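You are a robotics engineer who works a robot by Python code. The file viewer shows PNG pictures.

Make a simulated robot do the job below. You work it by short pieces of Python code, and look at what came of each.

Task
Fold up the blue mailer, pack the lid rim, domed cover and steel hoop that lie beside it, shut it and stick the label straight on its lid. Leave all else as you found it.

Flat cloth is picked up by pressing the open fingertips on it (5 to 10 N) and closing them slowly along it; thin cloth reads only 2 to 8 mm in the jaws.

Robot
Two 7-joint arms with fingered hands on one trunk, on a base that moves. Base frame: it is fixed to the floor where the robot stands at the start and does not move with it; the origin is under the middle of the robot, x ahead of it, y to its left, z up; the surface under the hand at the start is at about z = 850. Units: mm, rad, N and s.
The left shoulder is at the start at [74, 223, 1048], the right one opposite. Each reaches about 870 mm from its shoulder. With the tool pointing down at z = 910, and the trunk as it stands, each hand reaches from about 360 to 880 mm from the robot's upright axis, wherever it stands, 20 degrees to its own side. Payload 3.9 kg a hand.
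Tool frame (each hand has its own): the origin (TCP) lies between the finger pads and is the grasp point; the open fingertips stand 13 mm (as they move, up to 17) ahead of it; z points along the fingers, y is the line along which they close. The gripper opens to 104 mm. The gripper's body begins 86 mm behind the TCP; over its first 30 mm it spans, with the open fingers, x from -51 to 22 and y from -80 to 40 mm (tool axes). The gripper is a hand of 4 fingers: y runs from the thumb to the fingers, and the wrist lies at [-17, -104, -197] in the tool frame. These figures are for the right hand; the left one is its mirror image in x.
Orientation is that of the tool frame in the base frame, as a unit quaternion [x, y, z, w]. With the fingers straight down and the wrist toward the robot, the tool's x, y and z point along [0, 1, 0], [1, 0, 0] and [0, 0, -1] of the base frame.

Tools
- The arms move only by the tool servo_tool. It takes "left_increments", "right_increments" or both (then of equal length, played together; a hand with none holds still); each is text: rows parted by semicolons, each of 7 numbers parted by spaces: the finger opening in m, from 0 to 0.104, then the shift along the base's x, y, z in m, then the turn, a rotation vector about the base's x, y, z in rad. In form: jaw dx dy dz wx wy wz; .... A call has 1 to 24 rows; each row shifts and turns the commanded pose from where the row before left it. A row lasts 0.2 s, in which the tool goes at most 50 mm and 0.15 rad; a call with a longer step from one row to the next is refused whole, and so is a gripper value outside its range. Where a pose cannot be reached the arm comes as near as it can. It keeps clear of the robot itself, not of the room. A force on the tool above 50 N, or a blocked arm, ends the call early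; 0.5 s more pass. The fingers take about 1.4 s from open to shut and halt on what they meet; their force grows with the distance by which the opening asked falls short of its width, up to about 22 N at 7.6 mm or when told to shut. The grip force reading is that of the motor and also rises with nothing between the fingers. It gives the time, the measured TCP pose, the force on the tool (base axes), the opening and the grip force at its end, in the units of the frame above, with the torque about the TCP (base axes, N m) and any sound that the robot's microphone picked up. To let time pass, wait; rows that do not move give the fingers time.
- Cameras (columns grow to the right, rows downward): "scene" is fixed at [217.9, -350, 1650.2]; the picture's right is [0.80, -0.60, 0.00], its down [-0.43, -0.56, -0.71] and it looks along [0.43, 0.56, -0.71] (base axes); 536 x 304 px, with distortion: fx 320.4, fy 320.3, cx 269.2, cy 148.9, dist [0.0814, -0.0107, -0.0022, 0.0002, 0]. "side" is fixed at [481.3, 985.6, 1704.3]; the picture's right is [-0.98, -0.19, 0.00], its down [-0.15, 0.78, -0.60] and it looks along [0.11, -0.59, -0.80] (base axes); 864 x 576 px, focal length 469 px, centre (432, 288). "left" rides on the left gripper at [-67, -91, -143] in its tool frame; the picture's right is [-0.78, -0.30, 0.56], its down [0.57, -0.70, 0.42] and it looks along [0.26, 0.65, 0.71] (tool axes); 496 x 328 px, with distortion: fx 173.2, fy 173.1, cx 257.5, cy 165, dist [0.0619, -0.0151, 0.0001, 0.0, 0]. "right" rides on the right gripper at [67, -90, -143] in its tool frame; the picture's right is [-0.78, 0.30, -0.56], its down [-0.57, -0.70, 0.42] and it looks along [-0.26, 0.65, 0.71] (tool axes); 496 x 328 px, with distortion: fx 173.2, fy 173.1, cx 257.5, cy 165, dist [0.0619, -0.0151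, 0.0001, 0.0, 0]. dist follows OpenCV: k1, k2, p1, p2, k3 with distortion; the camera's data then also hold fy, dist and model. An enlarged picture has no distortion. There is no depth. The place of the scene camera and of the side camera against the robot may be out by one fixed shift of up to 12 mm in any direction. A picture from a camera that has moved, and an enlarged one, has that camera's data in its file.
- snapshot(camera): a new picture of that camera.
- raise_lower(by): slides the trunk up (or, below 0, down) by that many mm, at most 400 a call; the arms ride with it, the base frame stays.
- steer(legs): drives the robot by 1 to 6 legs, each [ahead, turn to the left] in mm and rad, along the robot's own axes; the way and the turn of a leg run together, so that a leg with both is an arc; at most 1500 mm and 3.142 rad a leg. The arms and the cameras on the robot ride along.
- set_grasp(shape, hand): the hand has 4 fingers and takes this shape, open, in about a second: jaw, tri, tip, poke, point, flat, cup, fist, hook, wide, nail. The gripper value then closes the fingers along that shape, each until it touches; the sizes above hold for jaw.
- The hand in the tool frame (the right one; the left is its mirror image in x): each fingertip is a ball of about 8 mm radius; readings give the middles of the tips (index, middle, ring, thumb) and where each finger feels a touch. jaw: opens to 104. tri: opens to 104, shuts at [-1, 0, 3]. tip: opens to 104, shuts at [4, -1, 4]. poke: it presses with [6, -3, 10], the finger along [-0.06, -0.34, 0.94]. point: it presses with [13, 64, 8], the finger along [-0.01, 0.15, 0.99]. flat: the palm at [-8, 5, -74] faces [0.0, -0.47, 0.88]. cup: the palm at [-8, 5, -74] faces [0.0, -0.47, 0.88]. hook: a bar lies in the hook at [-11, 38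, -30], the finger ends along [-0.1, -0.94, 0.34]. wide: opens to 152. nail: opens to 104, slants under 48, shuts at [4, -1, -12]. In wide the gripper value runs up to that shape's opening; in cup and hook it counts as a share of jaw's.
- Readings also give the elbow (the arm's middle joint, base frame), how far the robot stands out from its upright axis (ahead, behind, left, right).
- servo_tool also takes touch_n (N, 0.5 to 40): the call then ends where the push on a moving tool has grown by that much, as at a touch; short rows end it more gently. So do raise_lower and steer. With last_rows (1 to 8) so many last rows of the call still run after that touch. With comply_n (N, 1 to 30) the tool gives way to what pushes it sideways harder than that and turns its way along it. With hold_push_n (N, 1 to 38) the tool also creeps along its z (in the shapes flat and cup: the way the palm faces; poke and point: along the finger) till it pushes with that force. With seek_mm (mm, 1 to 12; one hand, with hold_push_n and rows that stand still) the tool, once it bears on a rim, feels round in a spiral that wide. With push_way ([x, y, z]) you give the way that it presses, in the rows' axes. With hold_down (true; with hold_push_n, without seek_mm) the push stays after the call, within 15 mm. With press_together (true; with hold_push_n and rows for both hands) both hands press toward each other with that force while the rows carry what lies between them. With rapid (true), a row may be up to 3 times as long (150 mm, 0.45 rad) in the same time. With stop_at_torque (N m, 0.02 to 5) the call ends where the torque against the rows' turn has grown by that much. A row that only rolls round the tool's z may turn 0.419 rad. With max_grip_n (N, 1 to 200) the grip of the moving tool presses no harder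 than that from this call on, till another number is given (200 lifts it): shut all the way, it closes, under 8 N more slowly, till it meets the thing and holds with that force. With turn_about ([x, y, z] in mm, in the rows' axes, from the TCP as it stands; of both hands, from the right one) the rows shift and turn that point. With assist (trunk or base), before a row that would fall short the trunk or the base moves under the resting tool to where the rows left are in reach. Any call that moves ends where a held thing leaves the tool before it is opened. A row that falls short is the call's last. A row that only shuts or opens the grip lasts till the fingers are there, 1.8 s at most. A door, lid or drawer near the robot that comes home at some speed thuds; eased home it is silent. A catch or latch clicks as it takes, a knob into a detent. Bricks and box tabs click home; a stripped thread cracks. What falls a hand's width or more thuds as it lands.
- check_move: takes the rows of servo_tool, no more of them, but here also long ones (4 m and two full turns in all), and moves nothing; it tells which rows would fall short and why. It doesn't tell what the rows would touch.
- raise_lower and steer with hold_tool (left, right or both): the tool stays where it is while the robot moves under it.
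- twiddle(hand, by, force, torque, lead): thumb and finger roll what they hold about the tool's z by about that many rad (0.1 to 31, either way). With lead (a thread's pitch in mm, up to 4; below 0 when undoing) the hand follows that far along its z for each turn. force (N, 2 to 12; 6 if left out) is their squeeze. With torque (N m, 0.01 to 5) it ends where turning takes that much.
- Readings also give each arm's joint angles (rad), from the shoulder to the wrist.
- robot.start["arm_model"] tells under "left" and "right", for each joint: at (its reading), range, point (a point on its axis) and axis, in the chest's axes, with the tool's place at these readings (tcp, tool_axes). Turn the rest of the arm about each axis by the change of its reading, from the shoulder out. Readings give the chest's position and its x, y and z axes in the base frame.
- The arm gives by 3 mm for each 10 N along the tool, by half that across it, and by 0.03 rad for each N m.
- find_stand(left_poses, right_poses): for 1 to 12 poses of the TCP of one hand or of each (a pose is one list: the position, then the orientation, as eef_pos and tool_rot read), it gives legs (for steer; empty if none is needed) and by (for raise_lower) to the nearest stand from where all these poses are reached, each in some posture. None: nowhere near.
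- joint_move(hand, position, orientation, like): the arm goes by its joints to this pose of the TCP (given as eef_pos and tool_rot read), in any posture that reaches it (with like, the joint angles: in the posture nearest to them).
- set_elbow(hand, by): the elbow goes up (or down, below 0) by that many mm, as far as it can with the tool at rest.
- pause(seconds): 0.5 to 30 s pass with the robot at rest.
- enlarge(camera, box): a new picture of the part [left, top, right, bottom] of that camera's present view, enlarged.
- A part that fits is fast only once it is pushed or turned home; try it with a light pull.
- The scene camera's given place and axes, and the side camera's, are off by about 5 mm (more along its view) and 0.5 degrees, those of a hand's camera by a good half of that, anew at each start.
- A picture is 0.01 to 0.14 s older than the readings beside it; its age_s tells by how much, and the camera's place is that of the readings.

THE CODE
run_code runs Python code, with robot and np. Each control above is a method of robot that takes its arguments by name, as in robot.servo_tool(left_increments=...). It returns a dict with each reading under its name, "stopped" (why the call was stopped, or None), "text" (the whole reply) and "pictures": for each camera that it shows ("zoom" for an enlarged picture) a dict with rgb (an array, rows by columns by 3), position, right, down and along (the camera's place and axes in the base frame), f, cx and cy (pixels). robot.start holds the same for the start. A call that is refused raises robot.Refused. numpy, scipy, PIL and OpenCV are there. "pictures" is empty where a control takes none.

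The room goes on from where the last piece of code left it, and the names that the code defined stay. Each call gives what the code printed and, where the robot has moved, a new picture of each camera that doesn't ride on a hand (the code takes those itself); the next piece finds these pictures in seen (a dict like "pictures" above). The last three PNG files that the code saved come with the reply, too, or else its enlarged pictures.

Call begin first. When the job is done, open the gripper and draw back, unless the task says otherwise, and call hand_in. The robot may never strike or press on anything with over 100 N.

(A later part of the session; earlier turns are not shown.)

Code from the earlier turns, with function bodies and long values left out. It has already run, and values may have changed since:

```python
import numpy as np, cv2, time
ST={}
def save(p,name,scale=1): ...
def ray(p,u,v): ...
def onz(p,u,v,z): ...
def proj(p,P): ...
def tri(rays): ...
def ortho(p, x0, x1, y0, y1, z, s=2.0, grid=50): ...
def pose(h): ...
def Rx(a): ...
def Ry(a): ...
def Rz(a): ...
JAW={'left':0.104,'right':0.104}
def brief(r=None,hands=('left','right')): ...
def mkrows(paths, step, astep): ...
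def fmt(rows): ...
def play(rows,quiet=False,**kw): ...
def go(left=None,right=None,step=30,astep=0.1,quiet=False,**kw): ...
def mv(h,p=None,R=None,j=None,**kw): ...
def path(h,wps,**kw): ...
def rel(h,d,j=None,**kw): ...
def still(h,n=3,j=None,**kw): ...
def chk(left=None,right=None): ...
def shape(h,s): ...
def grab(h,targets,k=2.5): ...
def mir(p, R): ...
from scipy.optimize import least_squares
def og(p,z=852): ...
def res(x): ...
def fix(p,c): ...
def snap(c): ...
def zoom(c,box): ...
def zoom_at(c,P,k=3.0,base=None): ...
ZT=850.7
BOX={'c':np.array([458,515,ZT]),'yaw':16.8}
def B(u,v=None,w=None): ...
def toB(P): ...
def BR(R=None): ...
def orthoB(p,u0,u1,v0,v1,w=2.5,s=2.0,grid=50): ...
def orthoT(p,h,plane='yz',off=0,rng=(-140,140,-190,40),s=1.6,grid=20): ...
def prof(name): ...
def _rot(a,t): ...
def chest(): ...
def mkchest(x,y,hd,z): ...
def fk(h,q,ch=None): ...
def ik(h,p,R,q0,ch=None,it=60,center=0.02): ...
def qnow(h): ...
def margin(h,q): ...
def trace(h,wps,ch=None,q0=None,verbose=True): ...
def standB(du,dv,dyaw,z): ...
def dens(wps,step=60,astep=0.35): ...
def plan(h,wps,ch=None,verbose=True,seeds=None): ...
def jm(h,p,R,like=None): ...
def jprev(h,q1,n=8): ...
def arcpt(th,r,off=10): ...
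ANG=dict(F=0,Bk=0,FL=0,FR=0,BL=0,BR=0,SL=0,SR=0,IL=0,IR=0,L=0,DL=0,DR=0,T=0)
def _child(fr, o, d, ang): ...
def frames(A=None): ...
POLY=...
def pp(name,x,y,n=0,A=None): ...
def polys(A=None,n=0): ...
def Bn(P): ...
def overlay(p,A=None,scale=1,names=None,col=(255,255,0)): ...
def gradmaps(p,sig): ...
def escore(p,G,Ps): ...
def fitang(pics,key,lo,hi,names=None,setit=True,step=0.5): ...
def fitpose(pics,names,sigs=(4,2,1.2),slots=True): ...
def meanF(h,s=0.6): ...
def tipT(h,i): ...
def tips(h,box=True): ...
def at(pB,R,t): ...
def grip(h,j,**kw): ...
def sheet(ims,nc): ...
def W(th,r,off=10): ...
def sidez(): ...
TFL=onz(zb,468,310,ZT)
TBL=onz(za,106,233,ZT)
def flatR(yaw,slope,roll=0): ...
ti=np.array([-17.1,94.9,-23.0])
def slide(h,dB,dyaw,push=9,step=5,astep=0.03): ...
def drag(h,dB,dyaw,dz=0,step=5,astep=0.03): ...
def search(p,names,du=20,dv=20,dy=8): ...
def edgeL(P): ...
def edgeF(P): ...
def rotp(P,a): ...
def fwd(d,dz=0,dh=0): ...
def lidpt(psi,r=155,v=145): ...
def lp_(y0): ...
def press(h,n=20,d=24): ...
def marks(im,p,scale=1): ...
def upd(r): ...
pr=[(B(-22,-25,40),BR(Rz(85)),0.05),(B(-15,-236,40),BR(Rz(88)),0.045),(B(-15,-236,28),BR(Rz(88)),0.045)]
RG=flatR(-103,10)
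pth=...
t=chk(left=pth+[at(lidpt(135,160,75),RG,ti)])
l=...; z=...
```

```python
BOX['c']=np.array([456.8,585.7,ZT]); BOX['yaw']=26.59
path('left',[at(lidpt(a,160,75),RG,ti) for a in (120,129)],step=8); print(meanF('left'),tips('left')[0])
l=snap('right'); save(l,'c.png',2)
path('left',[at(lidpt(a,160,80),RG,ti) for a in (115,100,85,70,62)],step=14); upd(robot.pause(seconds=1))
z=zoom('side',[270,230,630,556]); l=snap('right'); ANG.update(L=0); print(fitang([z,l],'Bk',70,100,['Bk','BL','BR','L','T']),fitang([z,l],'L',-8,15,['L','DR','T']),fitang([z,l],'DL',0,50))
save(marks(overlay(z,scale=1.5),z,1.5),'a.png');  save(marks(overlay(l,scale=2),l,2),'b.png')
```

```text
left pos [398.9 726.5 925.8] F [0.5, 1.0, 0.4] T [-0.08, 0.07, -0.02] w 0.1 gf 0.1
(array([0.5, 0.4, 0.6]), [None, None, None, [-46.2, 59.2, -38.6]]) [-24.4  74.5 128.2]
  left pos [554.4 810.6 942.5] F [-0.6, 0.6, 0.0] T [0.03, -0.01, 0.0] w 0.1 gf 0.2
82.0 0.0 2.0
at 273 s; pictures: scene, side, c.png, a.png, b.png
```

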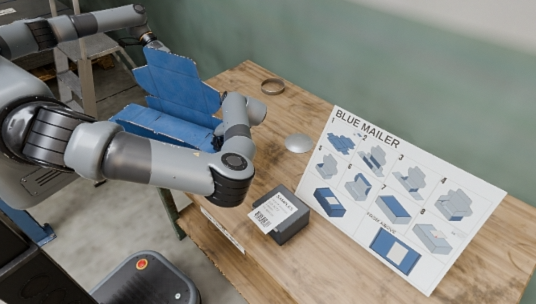

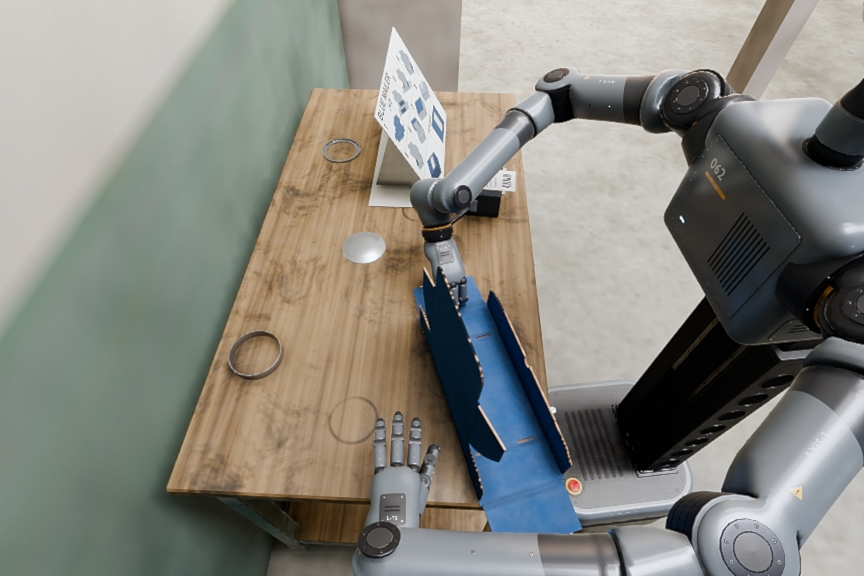

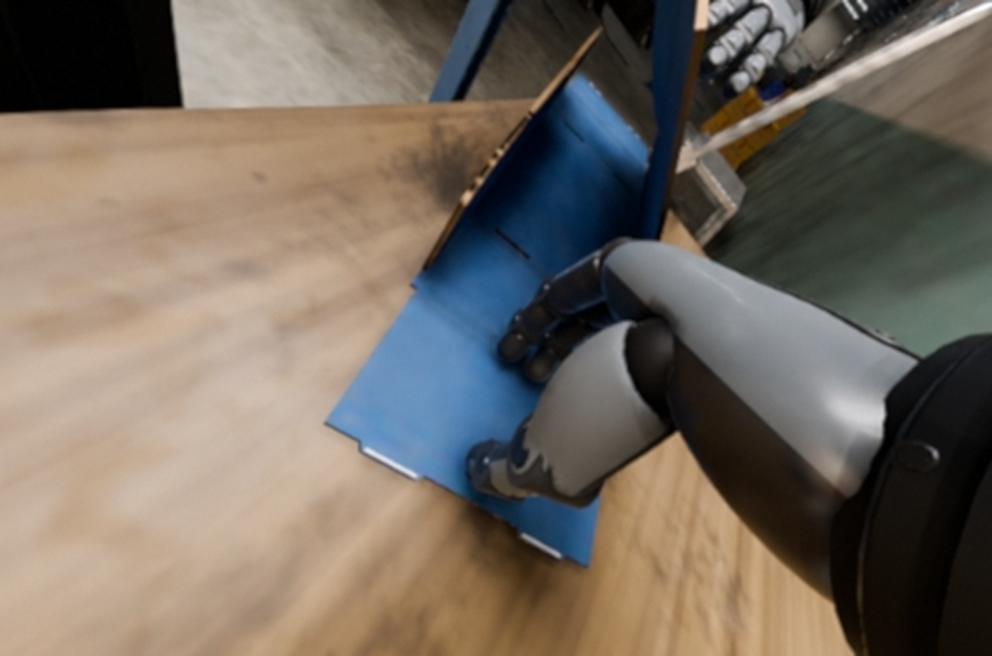

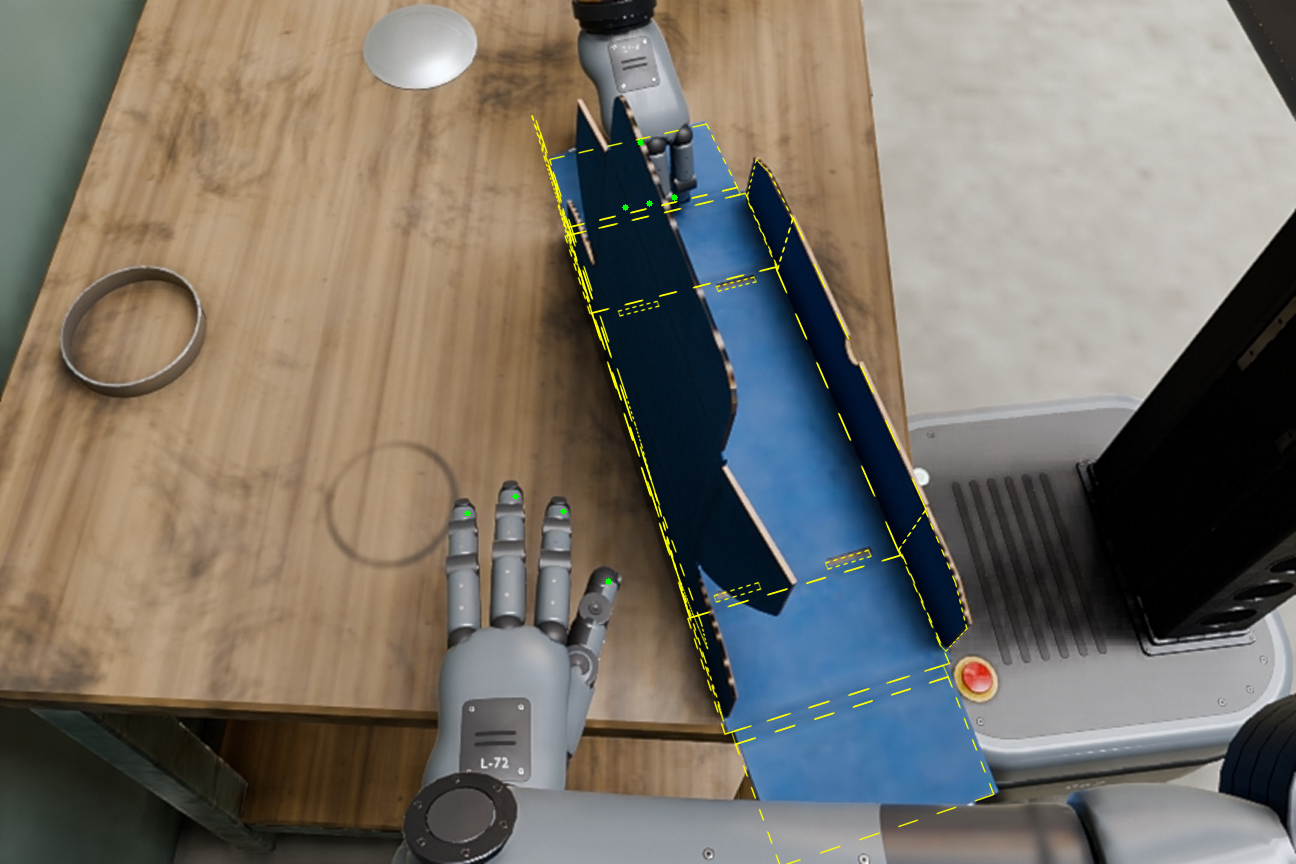

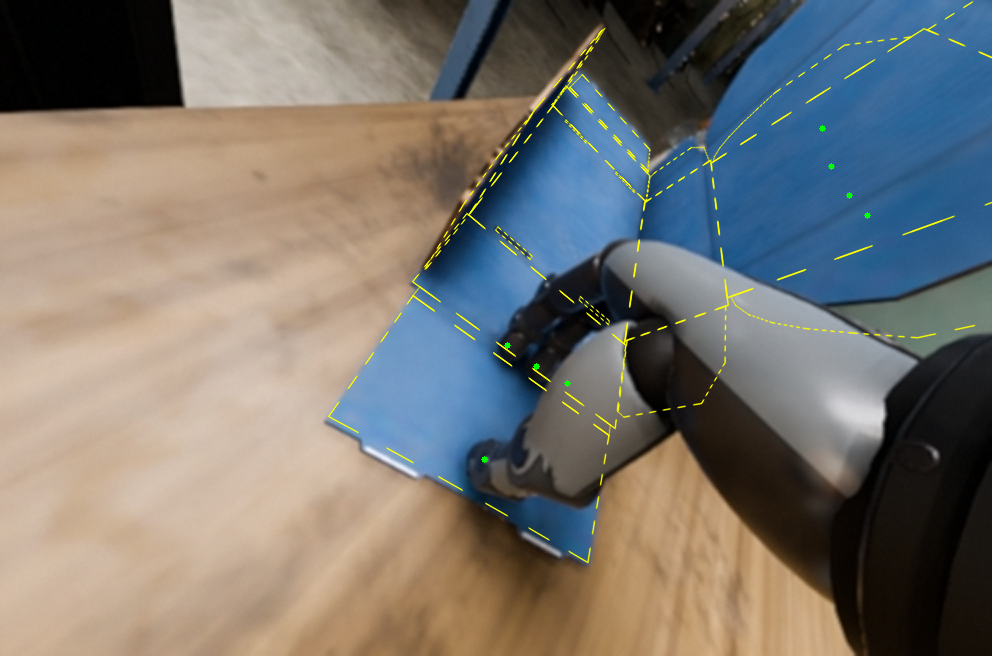

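```python
def fitpts(obs,keys,pose_=False):
    "obs: (pic,scale,u,v,panel,x,y)"
    c0=BOX['c'].copy(); y0=BOX['yaw']
    def f(x):
        A=dict(zip(keys,x))
        if pose_: BOX['c']=c0+[x[-3],x[-2],0]; BOX['yaw']=y0+x[-1]
        return np.concatenate([(proj(p,B(pp(n,a,b,0,A)))[0]+.5)*s-.5-[u,v] for p,s,u,v,n,a,b in obs])
    x0=[ANG[k] for k in keys]+([0,0,0] if pose_ else [])
    s=least_squares(f,x0,diff_step=None,x_scale=1.0); r=f(s.x); ANG.update({k:round(float(v),1) for k,v in zip(keys,s.x)})
    print({k:ANG[k] for k in keys},'res',r.round(0),BOX if pose_ else '')
ANG.update(Bk=88,L=5,DL=20)
fitpts([(z,1.5,581,100,'DR',65.5,119),(z,1.5,796,581,'DL',65.5,-119),(z,1.5,779,615,'DL',65.5,-65),(z,1.5,724,462,'L',150,110.5),(z,1.5,570,202,'BR',72,56),(z,1.5,737,697,'BL',72,-56),(l,2,706,148,'Bk',75.5,118),(l,2,900,299,'DR',65.5,65)],['Bk','L','DL'])
save(marks(overlay(z,scale=1.5),z,1.5),'a.png');  save(marks(overlay(l,scale=2),l,2),'b.png')
```

```text
{'Bk': 91.5, 'L': 0.7, 'DL': 22.0} res [-2.  3.  2.  4.  3.  1. -1.  6. -1.  1. -4.  4. -2.  3. -9.  2.]
at 273 s; pictures: a.png, b.png
```

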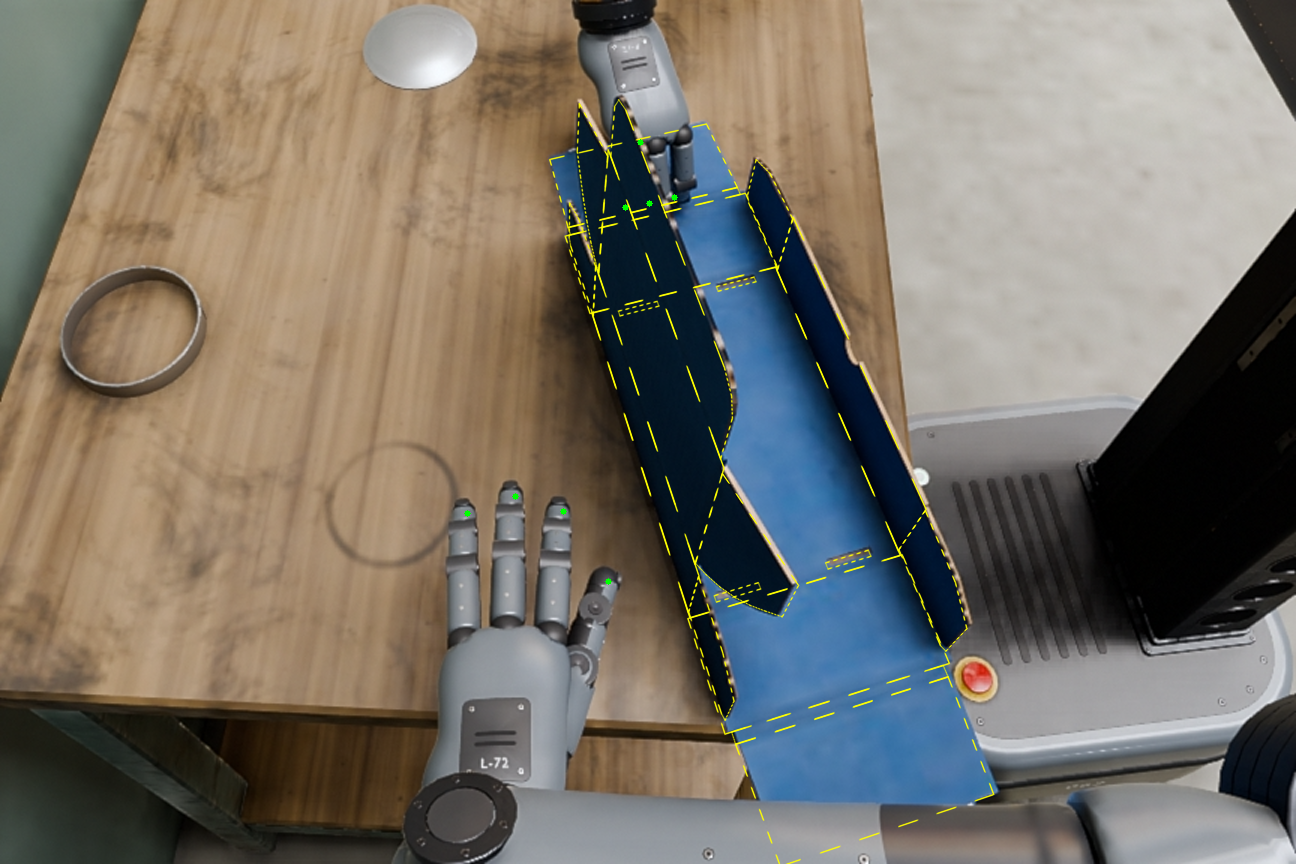

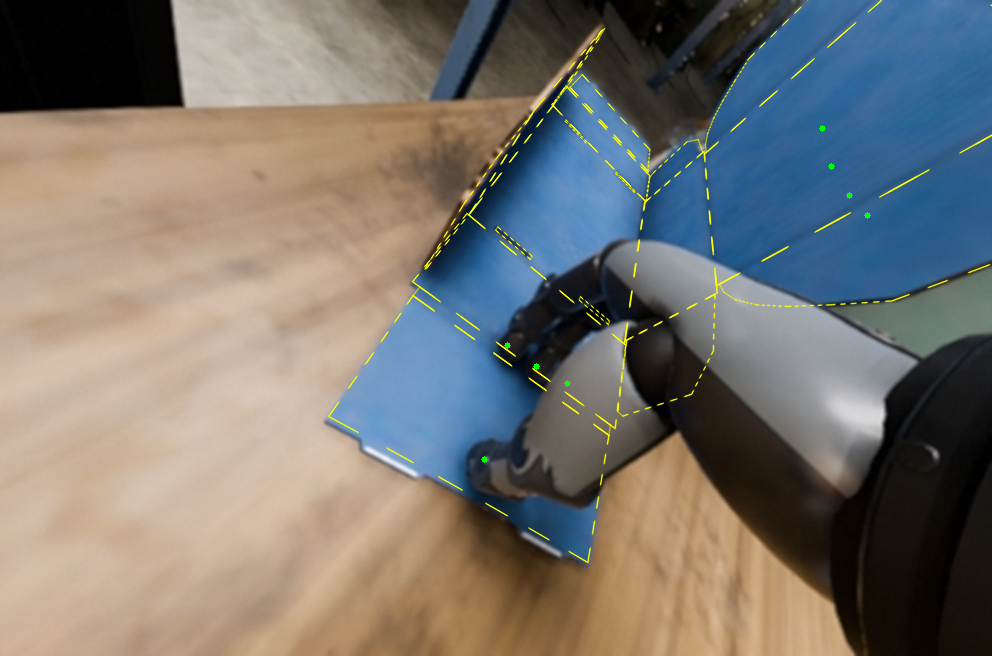

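```python
def lift(h,dz,step=10):
    p=pose(h)[0]+[0,0,dz]
    for i in range(3):
        r=mv(h,p,step=step,quiet=True)
        if not r.get('stopped'): break
    return r
lift('right',25)
pr=[(B(-20,-236,40),BR(Rz(88)),0.06),(B(-20,-30,40),BR(Rz(85)),0.08),(B(-20,-30,28),BR(Rz(85)),0.08)]
t=chk(right=pr); print(t[:200])
if t.startswith('every'): path('right',pr,step=25); press('right',25)
mv('left',*at((170,260,150),flatR(-80,15),ti),step=25)
shape('left','point'); upd(robot.pause(seconds=0.7)); tq=tipT('left',0); print(ST['left_fingertips'])
def PR(yaw,pitch): return BR(Rz(yaw)*Ry(-pitch))
def earpt(name,a,r=52,w=34,off=10):
    su=-1 if name[0]=='F' else 1; sv=1 if name[1]=='L' else -1; t=np.radians(a)
    return (su*(77-r*np.sin(t)+off*np.cos(t)), sv*(118+r*np.cos(t)+off*np.sin(t)), w)
pFL=[at((-110,260,120),PR(-60,30),tq),at((-105,185,36),PR(-55,30),tq)]+[at(earpt('FL',a),PR(y,30),tq) for a,y in [(-8,-55),(20,-58),(45,-65),(70,-72),(95,-80),(115,-85),(130,-85)]]
print(chk(left=pFL)); plan('left',pFL)
```

```text
every row is in reach
right fingertips at the last pose, as now bent (base frame): [[434.0, 573.0, 876.0], [452.0, 581.0, 877.0], [471.0, 590.0, 879.0], [463.0, 522.0, 877.0]]
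  right pos [454.5 548.5 880. ] F [-0.6, 0.4, 0.1] T [0.01, 0.0, 0.01] w 80.7 gf 0.0
  right pos [451.9 551.4 864.4] F [-1.4, -3.4, 25.1] T [0.19, 0.0, -0.01] w 77.0 gf 0.0
[[-27.0, 19.0, 10.0], [-5.0, 16.0, 11.0], [18.0, 16.0, 14.0], [-24.0, -78.0, 11.0]]
  left pos [454.6 975.5 959.3] F [-0.8, 0.1, -0.2] T [0.0, 0.01, -0.02] w 0.1 gf 0.0
[[-13.4, 62.3, -0.1], [10.9, -7.2, -56.1], [28.8, -9.9, -60.3], [-18.2, 29.3, -26.0]]
every row is in reach
left fingertips at the last pose, as now bent (base frame): [[385.0, 655.0, 884.0], [360.0, 743.0, 897.0], [373.0, 757.0, 900.0], [360.0, 688.0, 890.0]]
  left err 0 margin 0.21 jump 0.24 q0 [-0.91, 0.63, 0.61, 2.26, 2.08, -1.15, -1.35] q1 [-0.22, 0.6, 0.02, 1.92, 1.71, -1.27, -1.33] elbow [-545.  417.  271.] [-367.  393.  167.]
at 284 s; pictures: scene, side
```

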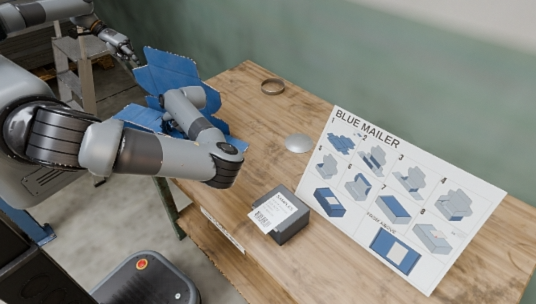

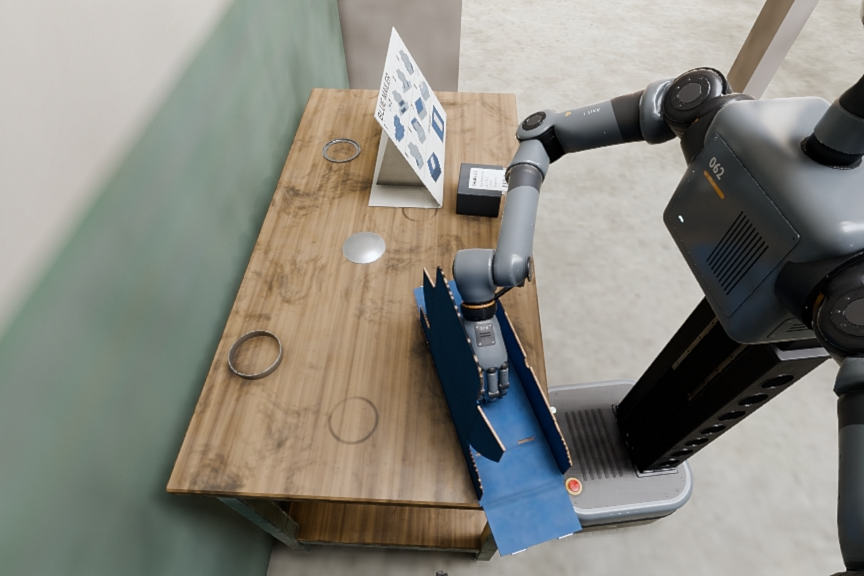

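```python
lib7=r'''
def handcaps(shape,j=0.104):
    "right-hand capsules (name,a,b,r) in the tool frame"
    C=[]
    for x in (8,-11,-29): C.append(('palm',(x*0.7-5,-45,-118),(x,30,-84),13))
    C+= [('thenar',(0,-45,-112),(0,-28,-100),17),('wrist',(-17,-72,-152),(-17,-104,-197),38),('wrist',(-17,-104,-197),(-17,-112,-207),48),('cam',(67,-92,-145),(62,-104,-160),17)]
    M=[(10,32,-81),(-11,38,-80),(-31,33,-82),(0,-28,-98)]
    J={104:[[(12,45,-36),(12,55,-12),(12.5,60,3)],[(-11,65,-42),(-11,66,-13),(-11,60,4)],[(-34,50,-38),(-35,58,-15),(-35,60,0)],[(0,-43,-52),(0,-54,-19),(0,-60,1)]],
       50:[[(11,44,-36),(10,40,-10),(10,32.5,4)],[(-11,55,-37),(-11,47,-10),(-11,32.7,4)],[(-32,45,-38),(-32,41,-13),(-32,32.7,0)],[(0,-43,-52),(0,-41,-18),(-1,-33.5,2.4)]],
       0:[[(8,23,-34),(7,15,-10),(7,8,4)],[(-11,38,-31),(-11,21,-6),(-11,8,4)],[(-31,25,-36),(-30,15,-12),(-30,8,0)],[(0,-29,-49),(0,-17,-17),(0,-9,3)]],
       152:[[(13,68,-52),(14,80,-28),(15,83,-15)],[(-11,78,-58),(-11,85,-30),(-11,83.6,-12.5)],[(-35,68,-54),(-37,80,-30),(-37.5,84,-17)],[(0,-47,-51),(0,-65,-25),(0,-84,-14)]]}
    J={k:np.array(v,float) for k,v in J.items()}
    curl=np.array([[(-11,30,-32),(-11,3,-33),(-11,-5,-50)],[(-30,26,-37),(-30,1,-40),(-30,-8,-57)]],float)
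    jm_=j*1000; ks=[0,50,104,152]
    i=int(np.clip(np.searchsorted(ks,jm_)-1,0,2)); t=(jm_-ks[i])/(ks[i+1]-ks[i]); F=J[ks[i]]*(1-t)+J[ks[i+1]]*t
    if shape in('tip','nail'): F[1:3]=curl
    if shape=='tri': F[2]=curl[1]
    if shape=='nail' and jm_<50:
        a=np.array([[(10,56,-42),(10,45,-18),(10,30,-11.5)],[(0,-44,-52),(0,-52,-19),(0,-31,-13)]],float); b=np.array([[(8,38,-34),(7,22,-15),(7,8,-12.5)],[(0,-40,-51),(0,-29,-19),(0,-9,-14)]],float)
        t=jm_/45; F[[0,3]]=a*t+b*(1-t)
    if shape=='point': F=J[104].copy(); F[1:3]=curl; F[3]=[(8,-17,-52),(15,10,-28),(18,29,-26)]
    if shape=='poke': F[0]=[(8,14,-36),(7,5,-12),(6,-3,2)]; F[1:3]=curl; F[3]=[(0,-44,-52),(8,-20,-26),(12,-2,-37)]
    if shape=='flat':
        T=np.array([(17,95,-23),(-11,106,-19),(-39,97,-24)],float)
        for k in range(3): F[k]=[np.array(M[k])+(T[k]-M[k])*s for s in(0.55,0.83,1)]
        F[3]=[(28,8,-78),(36,35,-60),(42,56,-47)]
    for k,n in enumerate(('index','middle','ring','thumb')):
        C+=[(n,M[k],F[k][0],14 if k==3 else 9.5),(n,F[k][0],F[k][1],9.5),(n+'_tip',F[k][1],F[k][2],8.5)]
    return C
def handpts(h,P,R,shape=None,j=None):
    C=handcaps(shape or ST[h+'_shape'],JAW[h] if j is None else j); pts=[];rs=[];ns=[]
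    for n,a,b,r in C:
        a=np.array(a,float);b=np.array(b,float);k=max(2,int(np.linalg.norm(b-a)/6)+1)
        pts.append(np.linspace(a,b,k)); rs+=[r]*k; ns+=[n]*k
    pts=np.vstack(pts)
    if h=='left': pts=pts*[-1,1,1]
    return P+R.apply(pts),np.array(rs),np.array(ns)
def _pd(xy,poly):
    a=poly; b=np.roll(poly,-1,0); d=b-a
    t=np.clip(((xy[:,None]-a)*d).sum(2)/(d*d).sum(1),0,1); dist=np.linalg.norm(xy[:,None]-(a+t[...,None]*d),axis=2).min(1)
    cr=d[:,0]*(xy[:,None,1]-a[:,1])-d[:,1]*(xy[:,None,0]-a[:,0]); ins=(cr>=0).all(1)|(cr<=0).all(1)
    return np.where(ins,0,dist)
OBST=[]  # (name, centre xy, radius, top z)
def clear(h,w,A=None,shape=None,j=None,lim=10,other=True,show=True):
    if j is None and len(w)>2: j=w[2]
    pts,rs,ns=handpts(h,np.array(w[0],float),w[1],shape,j); q=toB(pts); f=frames(A); out={}
    def add(k,d):
        for n in set(ns[d<lim]): out[(k,n)]=round(float(d[ns==n].min()))
    for k in POLY:
        O,X,Y,N=f[k]; l=q-O; add(k,np.hypot(_pd(np.stack([l@X,l@Y],1),POLY[k]),l@N)-rs-1.5)
    dl=(TBL-TFL)[:2]/np.linalg.norm((TBL-TFL)[:2]); e=pts[:,:2]-TFL[:2]; ol=np.maximum(0,dl[0]*e[:,1]-dl[1]*e[:,0]); of=np.maximum(0,-(e@dl))
    add('table',np.sqrt(ol**2+of**2+np.maximum(0,pts[:,2]-ZT)**2)-rs)
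    for n,c,r,zt in OBST: add(n,np.hypot(np.maximum(0,np.linalg.norm(pts[:,:2]-c,axis=1)-r),np.maximum(0,pts[:,2]-zt))-rs)
    if other is not False:
        o='left' if h=='right' else 'right'
        p2,r2,_=handpts(o,*pose(o)) if other is True else handpts(o,*other)
        add('otherhand',(np.linalg.norm(pts[:,None]-p2,axis=2)-r2).min(1)-rs-10)
    s=' '.join('%s/%s:%d'%(a,b,v) for (a,b),v in sorted(out.items(),key=lambda x:x[1]))
    if show: print('    ',s or 'clear')
    return out
'''
open('lib7.py','w').write(lib7); exec(lib7)
OBST[:]=[('dome',np.array([793,268.]),53,ZT+18),('hoop',np.array([935,598.]),55,ZT+25),('disp',np.array([540,50.]),85,ZT+110)]
for w,a in zip(pFL,[0,0,0,20,45,70,95,115,130]): clear('left',w,{'FL':a})
path('left',pFL[:2],step=25)
path('left',pFL[2:5],step=7); print(meanF('left'),tips('left')[0])
path('left',pFL[5:8],step=7); print(meanF('left'),tips('left')[0])
z=zoom_at('side',B(-30,100,30),4); l=snap('right'); save(z,'a.png'); save(l,'b.png',2)
```

```text
clear
     clear
     FL/index_tip:5
     FL/index_tip:-1 FL/index:6
     FL/index_tip:-1 FL/index:9
     FL/index_tip:0
     FL/index_tip:1
     FL/index_tip:1
     FL/index_tip:2 FL/index:10
  left pos [237.8 743.7 852.4] F [-0.4, 0.3, -0.4] T [0.0, -0.01, -0.01] w 96.1 gf 0.0
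  left pos [307.2 751.4 855.6] F [-1.5, 0.6, 0.1] T [0.0, -0.04, 0.01] w 96.1 gf 0.1
(array([-0.6,  0.1,  0.1]), [[-7.3, 69.3, 5.8], None, None, None]) [-49.2 160.6  36.1]
  left pos [369.7 721.2 855.2] F [-0.6, 0.6, 0.7] T [-0.02, -0.01, -0.01] w 0.0 gf 0.1
(array([0.2, 0.6, 0.1]), [[-18.3, 69.2, 6.1], None, None, None]) [-24.9 104.6  37.3]
at 296 s; pictures: scene, side, a.png, b.png
```

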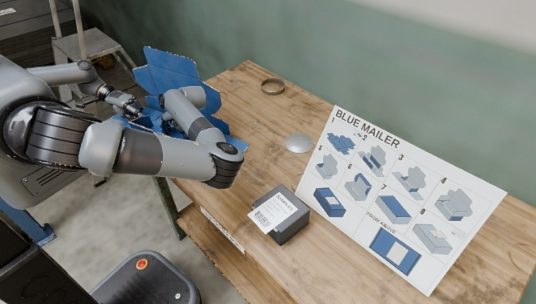

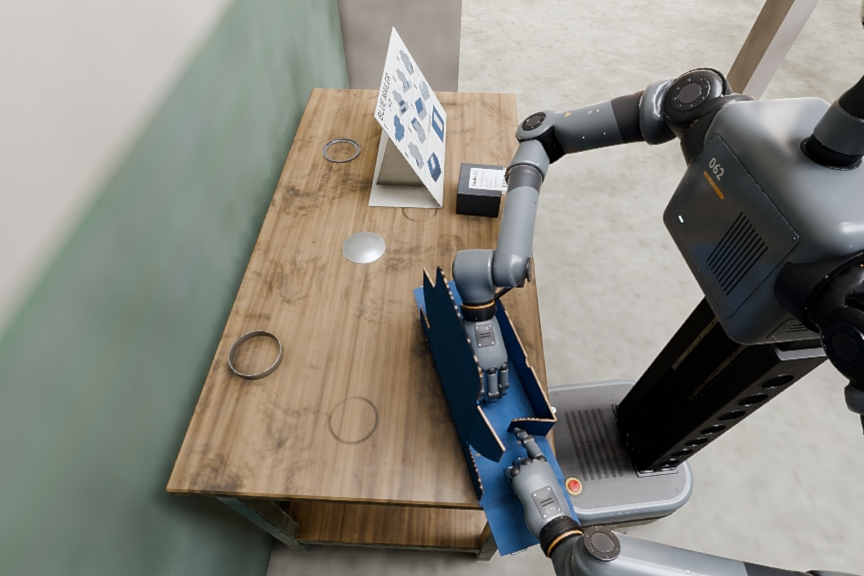

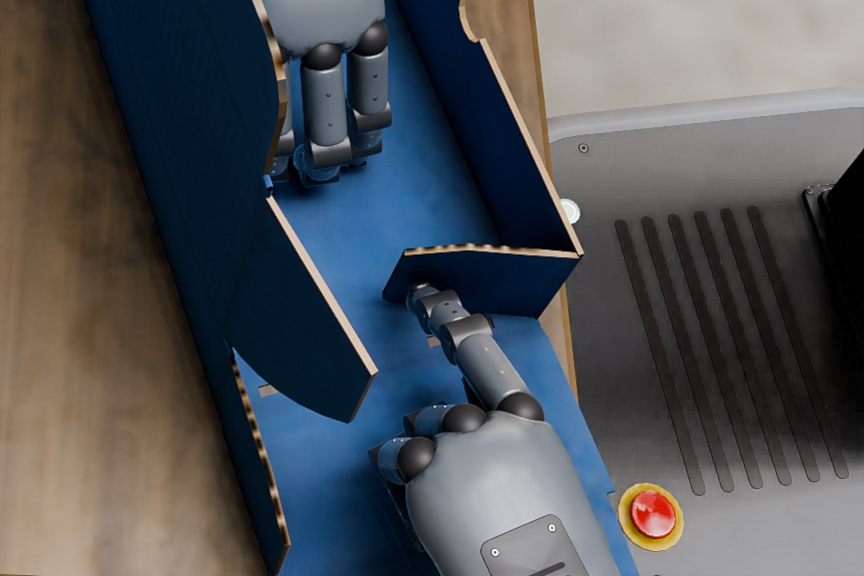

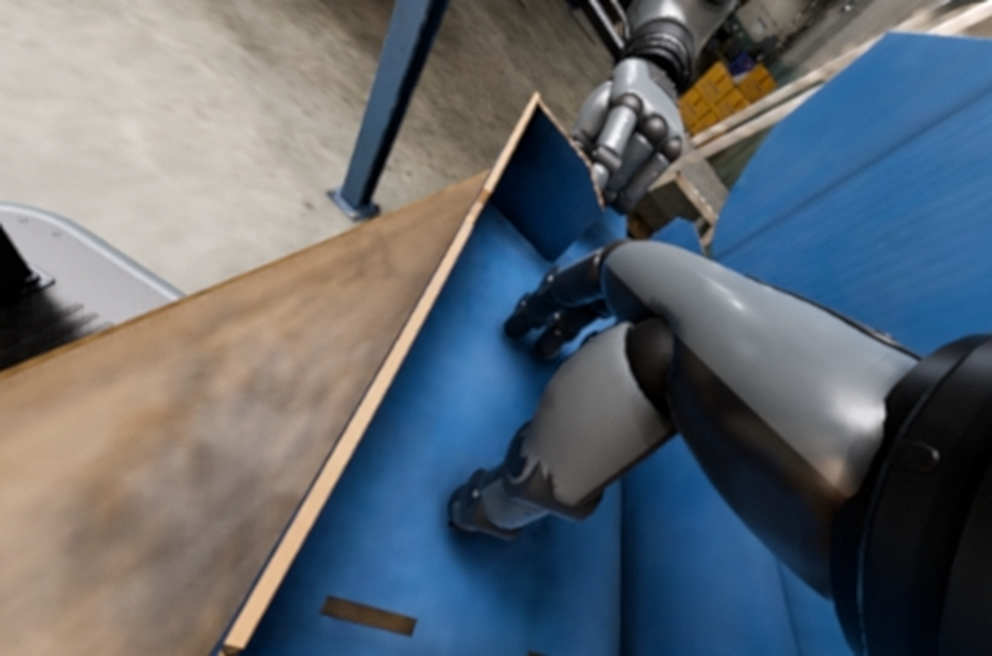

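```python
ANG['FL']=115; fitpts([(z,1,382,297,'FL',72,7),(z,1,404,251,'FL',72,56),(z,1,581,254,'F',76,-118),(z,1,539,318,'F',0,-118)],['FL','F'])
path('left',[at(earpt('FL',a),PR(y,30),tq) for a,y in [(90,-80),(60,-72)]],step=12); upd(robot.pause(seconds=0.6))
z=zoom_at('side',B(-30,100,30),4); l=snap('right'); print(fitang([z,l],'FL',65,100)); save(overlay(z,names=['F','FL','s','base']),'a.png')
```

```text
{'FL': 112.2, 'F': 85.1} res [-1. -2.  1.  2.  0.  4. -6.  4.] 
  left pos [326.2 753.4 855. ] F [0.0, 0.3, 0.8] T [0.0, 0.0, 0.01] w 95.5 gf 0.0
73.0
at 298 s; pictures: scene, side, a.png
```

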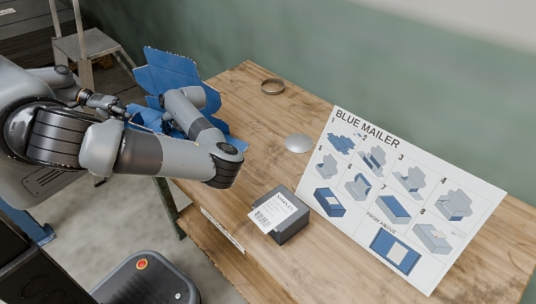

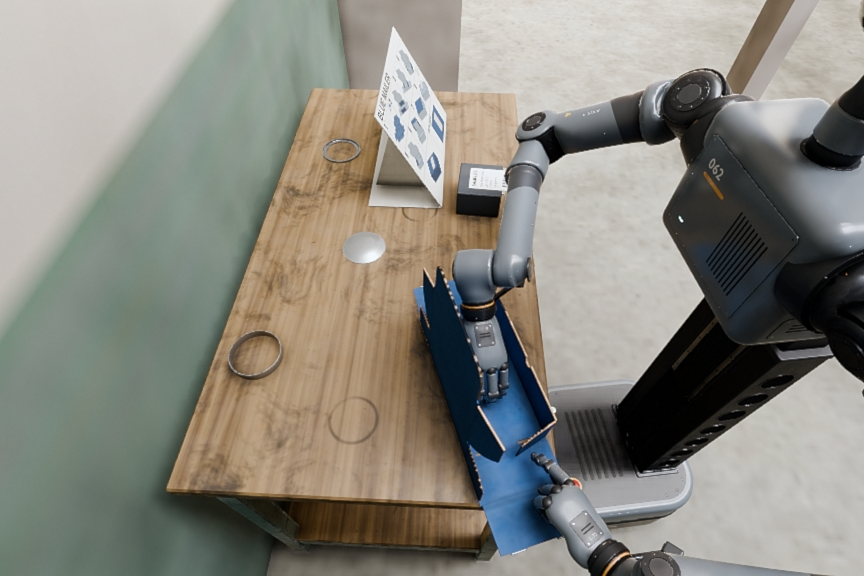

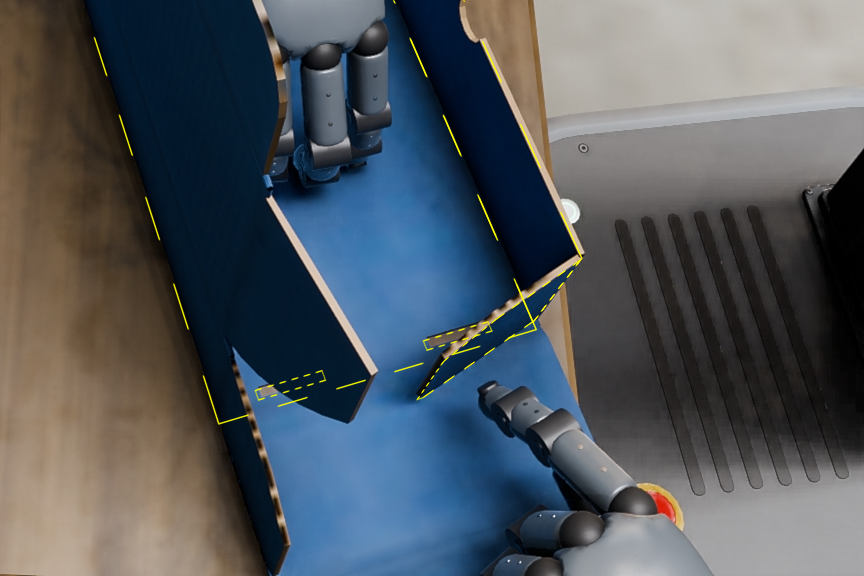

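```python
def sideloc(P=(0,60,30),k=3.6): return zoom_at('side',B(*P),k)
path('left',[at(earpt('FL',a,50),PR(y,30),tq) for a,y in [(80,-75),(100,-82),(118,-85),(134,-85)]],step=7); print(meanF('left'),tips('left')[0])
z=sideloc(); print('held',fitang([z],'FL',115,145))
path('left',[at(earpt('FL',a,50),PR(y,30),tq) for a,y in [(115,-85),(95,-80),(70,-75)]],step=12); upd(robot.pause(seconds=0.6))
z=sideloc(); l=snap('right'); print(fitang([z,l],'FL',75,105)); save(overlay(z,names=['F','FL','s','base']),'a.png')
```

```text
left pos [370.  705.7 850.9] F [0.2, 1.1, -0.5] T [0.0, 0.03, -0.01] w 0.1 gf 0.1
(array([ 0.3,  0.6, -0.1]), [[-18.0, 72.1, 4.0], None, None, None]) [-31.8  89.6  33.3]
held 130.5
  left pos [337.2 747.  853. ] F [1.6, -0.6, 0.8] T [0.03, 0.0, -0.01] w 0.1 gf 0.1
85.0
at 304 s; pictures: scene, side, a.png
```

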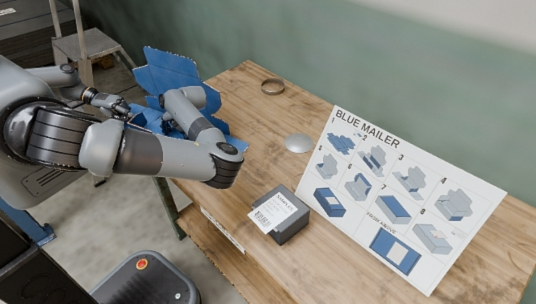

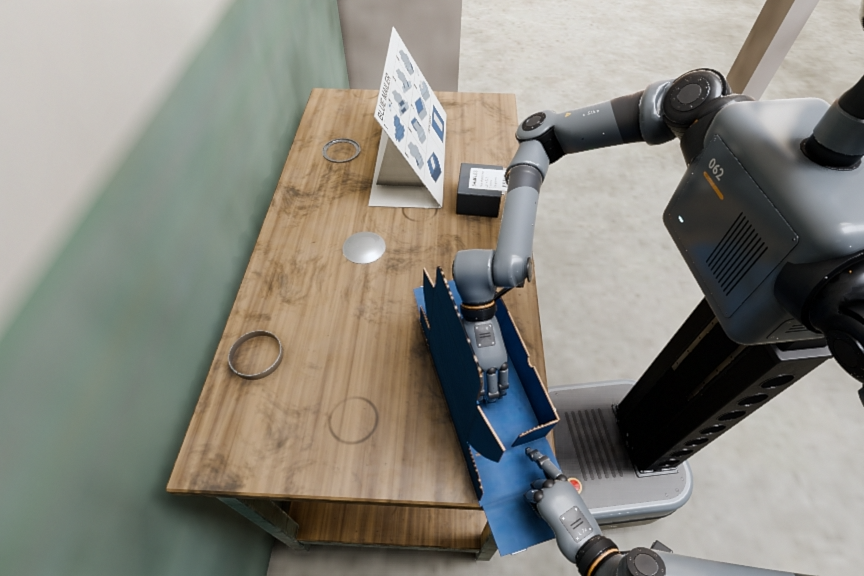

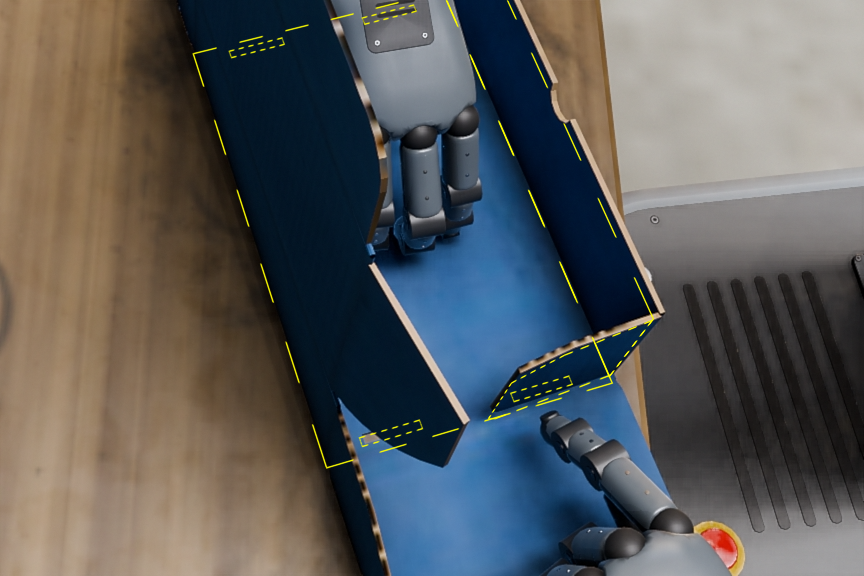

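```python
fitpts([(z,1,489,411,'FL',72,7),(z,1,521,372,'FL',72,56),(z,1,662,314,'F',76,-118),(z,1,570,121,'F',76,-10.5)],['FL','F'])
tq=tipT('left',0); print(tq)
pBL=[at((-20,240,60),PR(-80,30),tq),at((105,235,50),PR(-88,30),tq),at((105,185,34),PR(-88,30),tq)]+[at(earpt('BL',a,r),PR(y,30),tq) for a,r,y in [(-8,54,-88),(15,54,-86),(40,53,-82),(65,52,-76),(90,50,-68),(115,50,-60),(134,50,-55)]]
for w,a in zip(pBL,[0,0,0,0,15,40,65,90,115,131]): clear('left',w,{'BL':a})
print(chk(left=pBL))
```

```text
{'FL': 86.6, 'F': 81.2} res [ 1. -0. -2.  1.  0.  2.  2. -0.] 
[-13.   62.7   0.3]
     clear
     clear
     clear
     BL/index:8 BL/index_tip:9
     BL/index_tip:1 BL/index:3
     BL/index_tip:2 BL/index:7
     BL/index_tip:1
     BL/index_tip:1
     BL/index_tip:1
     BL/index_tip:-2 FL/thumb_tip:4 FL/thumb:7 BL/index:8
every row is in reach
left fingertips at the last pose, as now bent (base frame): [[446.0, 683.0, 886.0], [380.0, 746.0, 899.0], [384.0, 765.0, 902.0], [407.0, 698.0, 892.0]]
at 304 s; pictures: scene, side
```

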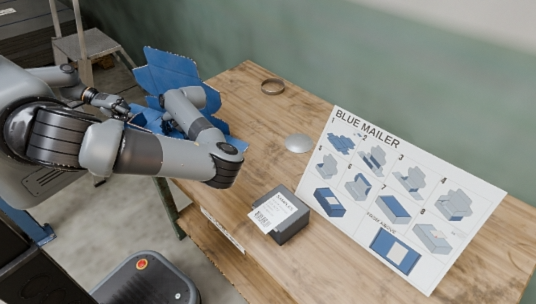

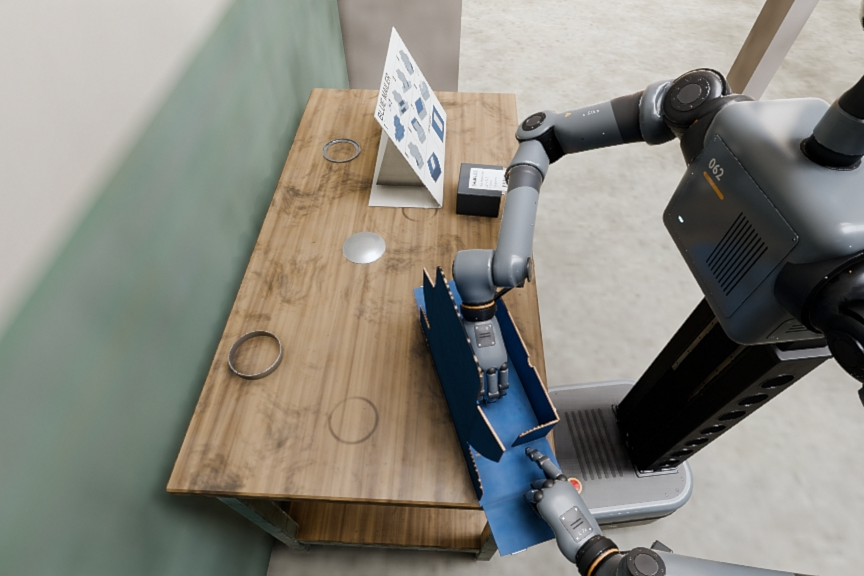

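```python
pBL=pBL[:3]+[at(earpt('BL',a,r,32),PR(y,30),tq) for a,r,y in [(-8,54,-88),(15,52,-86),(40,49,-82),(65,46,-76),(90,46,-70),(115,52,-66),(135,58,-64)]]
for w,a in zip(pBL[-3:],[90,115,131]): clear('left',w,{'BL':a})
path('left',[at((-25,200,40),PR(-78,30),tq)]+pBL[:3],step=22)
path('left',pBL[3:8],step=7); print(meanF('left'),tips('left')[0])
path('left',pBL[8:],step=6); print(meanF('left'),tips('left')[0])
z=sideloc(); save(z,'b.png')
path('left',[at(earpt('BL',a,r,32),PR(y,30),tq) for a,r,y in [(115,54,-66),(90,52,-70),(70,52,-72)]],step=10)
mv('left',*at((0,270,70),PR(-72,30),tq),step=25); upd(robot.pause(seconds=0.6))
z=sideloc(); l=snap('left'); ANG['BL']=87; save(overlay(z),'a.png'); save(overlay(l,scale=2),'c.png')
```

```text
BL/index_tip:1
     BL/index_tip:1
     BL/index_tip:-4 FL/thumb_tip:4 FL/thumb:6 BL/index:6
  left pos [453.6 853.2 855. ] F [-0.2, 0.1, 0.3] T [0.02, 0.01, 0.02] w 0.1 gf 0.1
  left pos [396.4 758.7 851.5] F [0.3, 1.1, 0.9] T [0.01, -0.01, -0.03] w 0.1 gf 0.1
(array([0.2, 0.7, 0.1]), [[-18.0, 69.9, 5.4], None, None, None]) [ 30.3 126.3  34.1]
  left pos [409.  720.2 851.9] F [-1.4, 0.9, 0.3] T [-0.01, -0.04, -0.02] w 0.1 gf 0.0
(array([0. , 0.7, 0.4]), [[-8.7, 70.4, 5.1], None, None, None]) [29.2 87.1 33.4]
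  left pos [390.2 777.1 850. ] F [0.5, -0.4, 0.1] T [0.02, 0.02, 0.02] w 0.1 gf 0.0
  left pos [305.3 873.6 892.7] F [-0.3, 0.6, -0.6] T [-0.04, -0.01, -0.02] w 0.1 gf 0.1
at 319 s; pictures: scene, side, b.png, a.png, c.png
```

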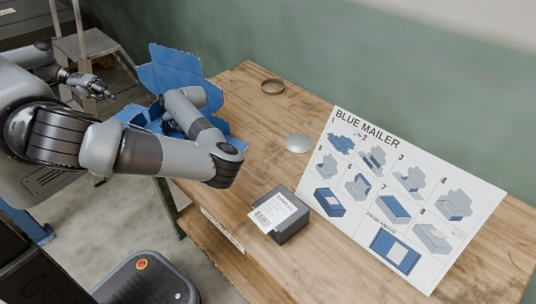

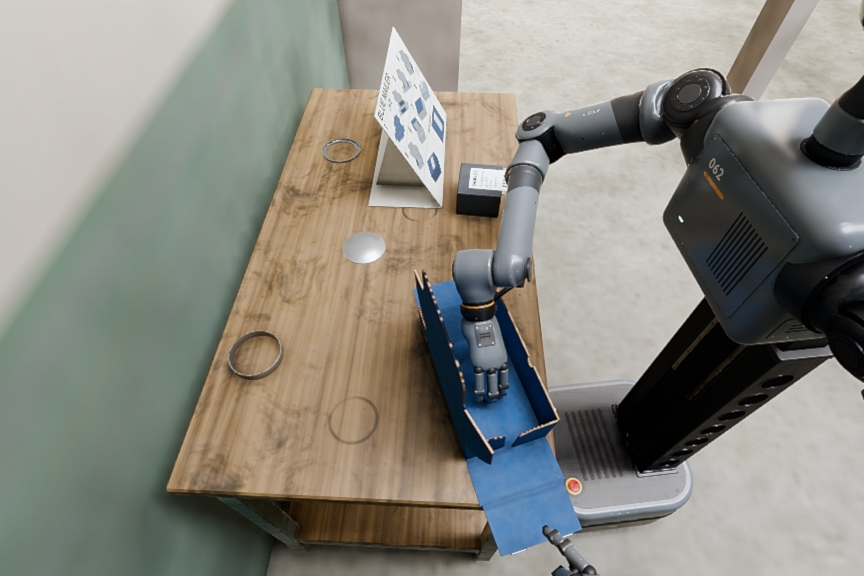

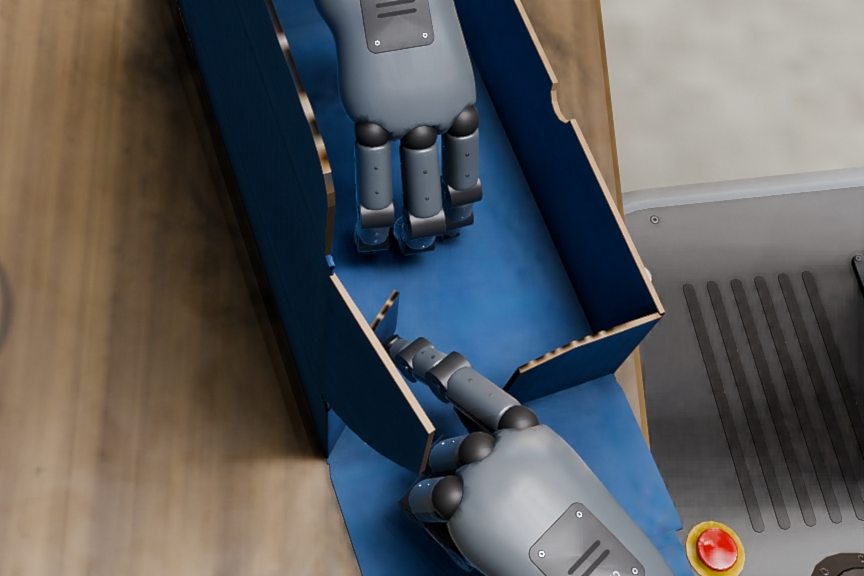

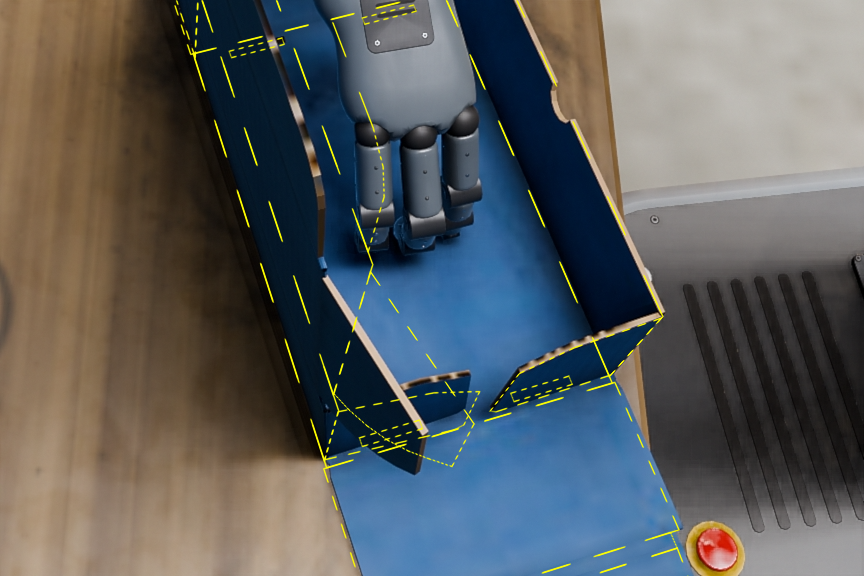

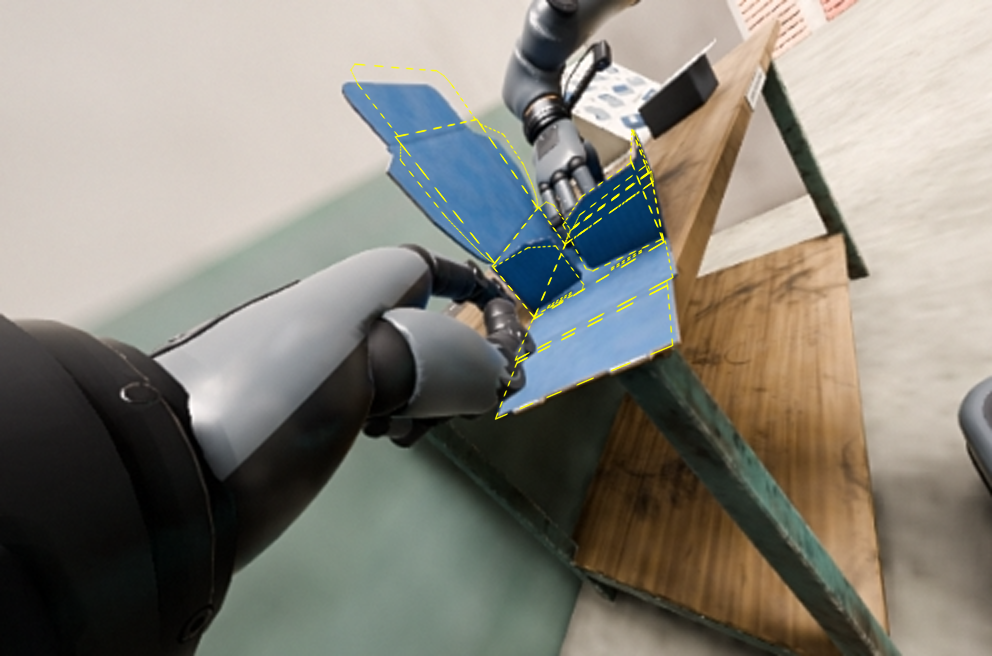

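```python
fitpts([(z,1,470,372,'BL',72,-56),(z,1,426,434,'DL',65.5,-119),(z,1,418,474,'DL',65.5,-65),(z,1,324,270,'L',150,110.5),(z,1,327,409,'Bk',75.5,118),(l,2,389,173,'DL',65.5,-119),(l,2,389,150,'L',150,110.5)],['Bk','L','DL','BL'])
l2=zoom_at('left',B(0,118,60),2.5); save(overlay(l2,scale=2),'c.png'); save(overlay(z),'a.png')
```

```text
{'Bk': 87.8, 'L': -1.1, 'DL': 19.5, 'BL': 93.6} res [-3.  1.  3.  4.  4.  2.  2.  7.  1.  4. -4.  0. -5.  1.]
at 319 s; pictures: c.png, a.png
```

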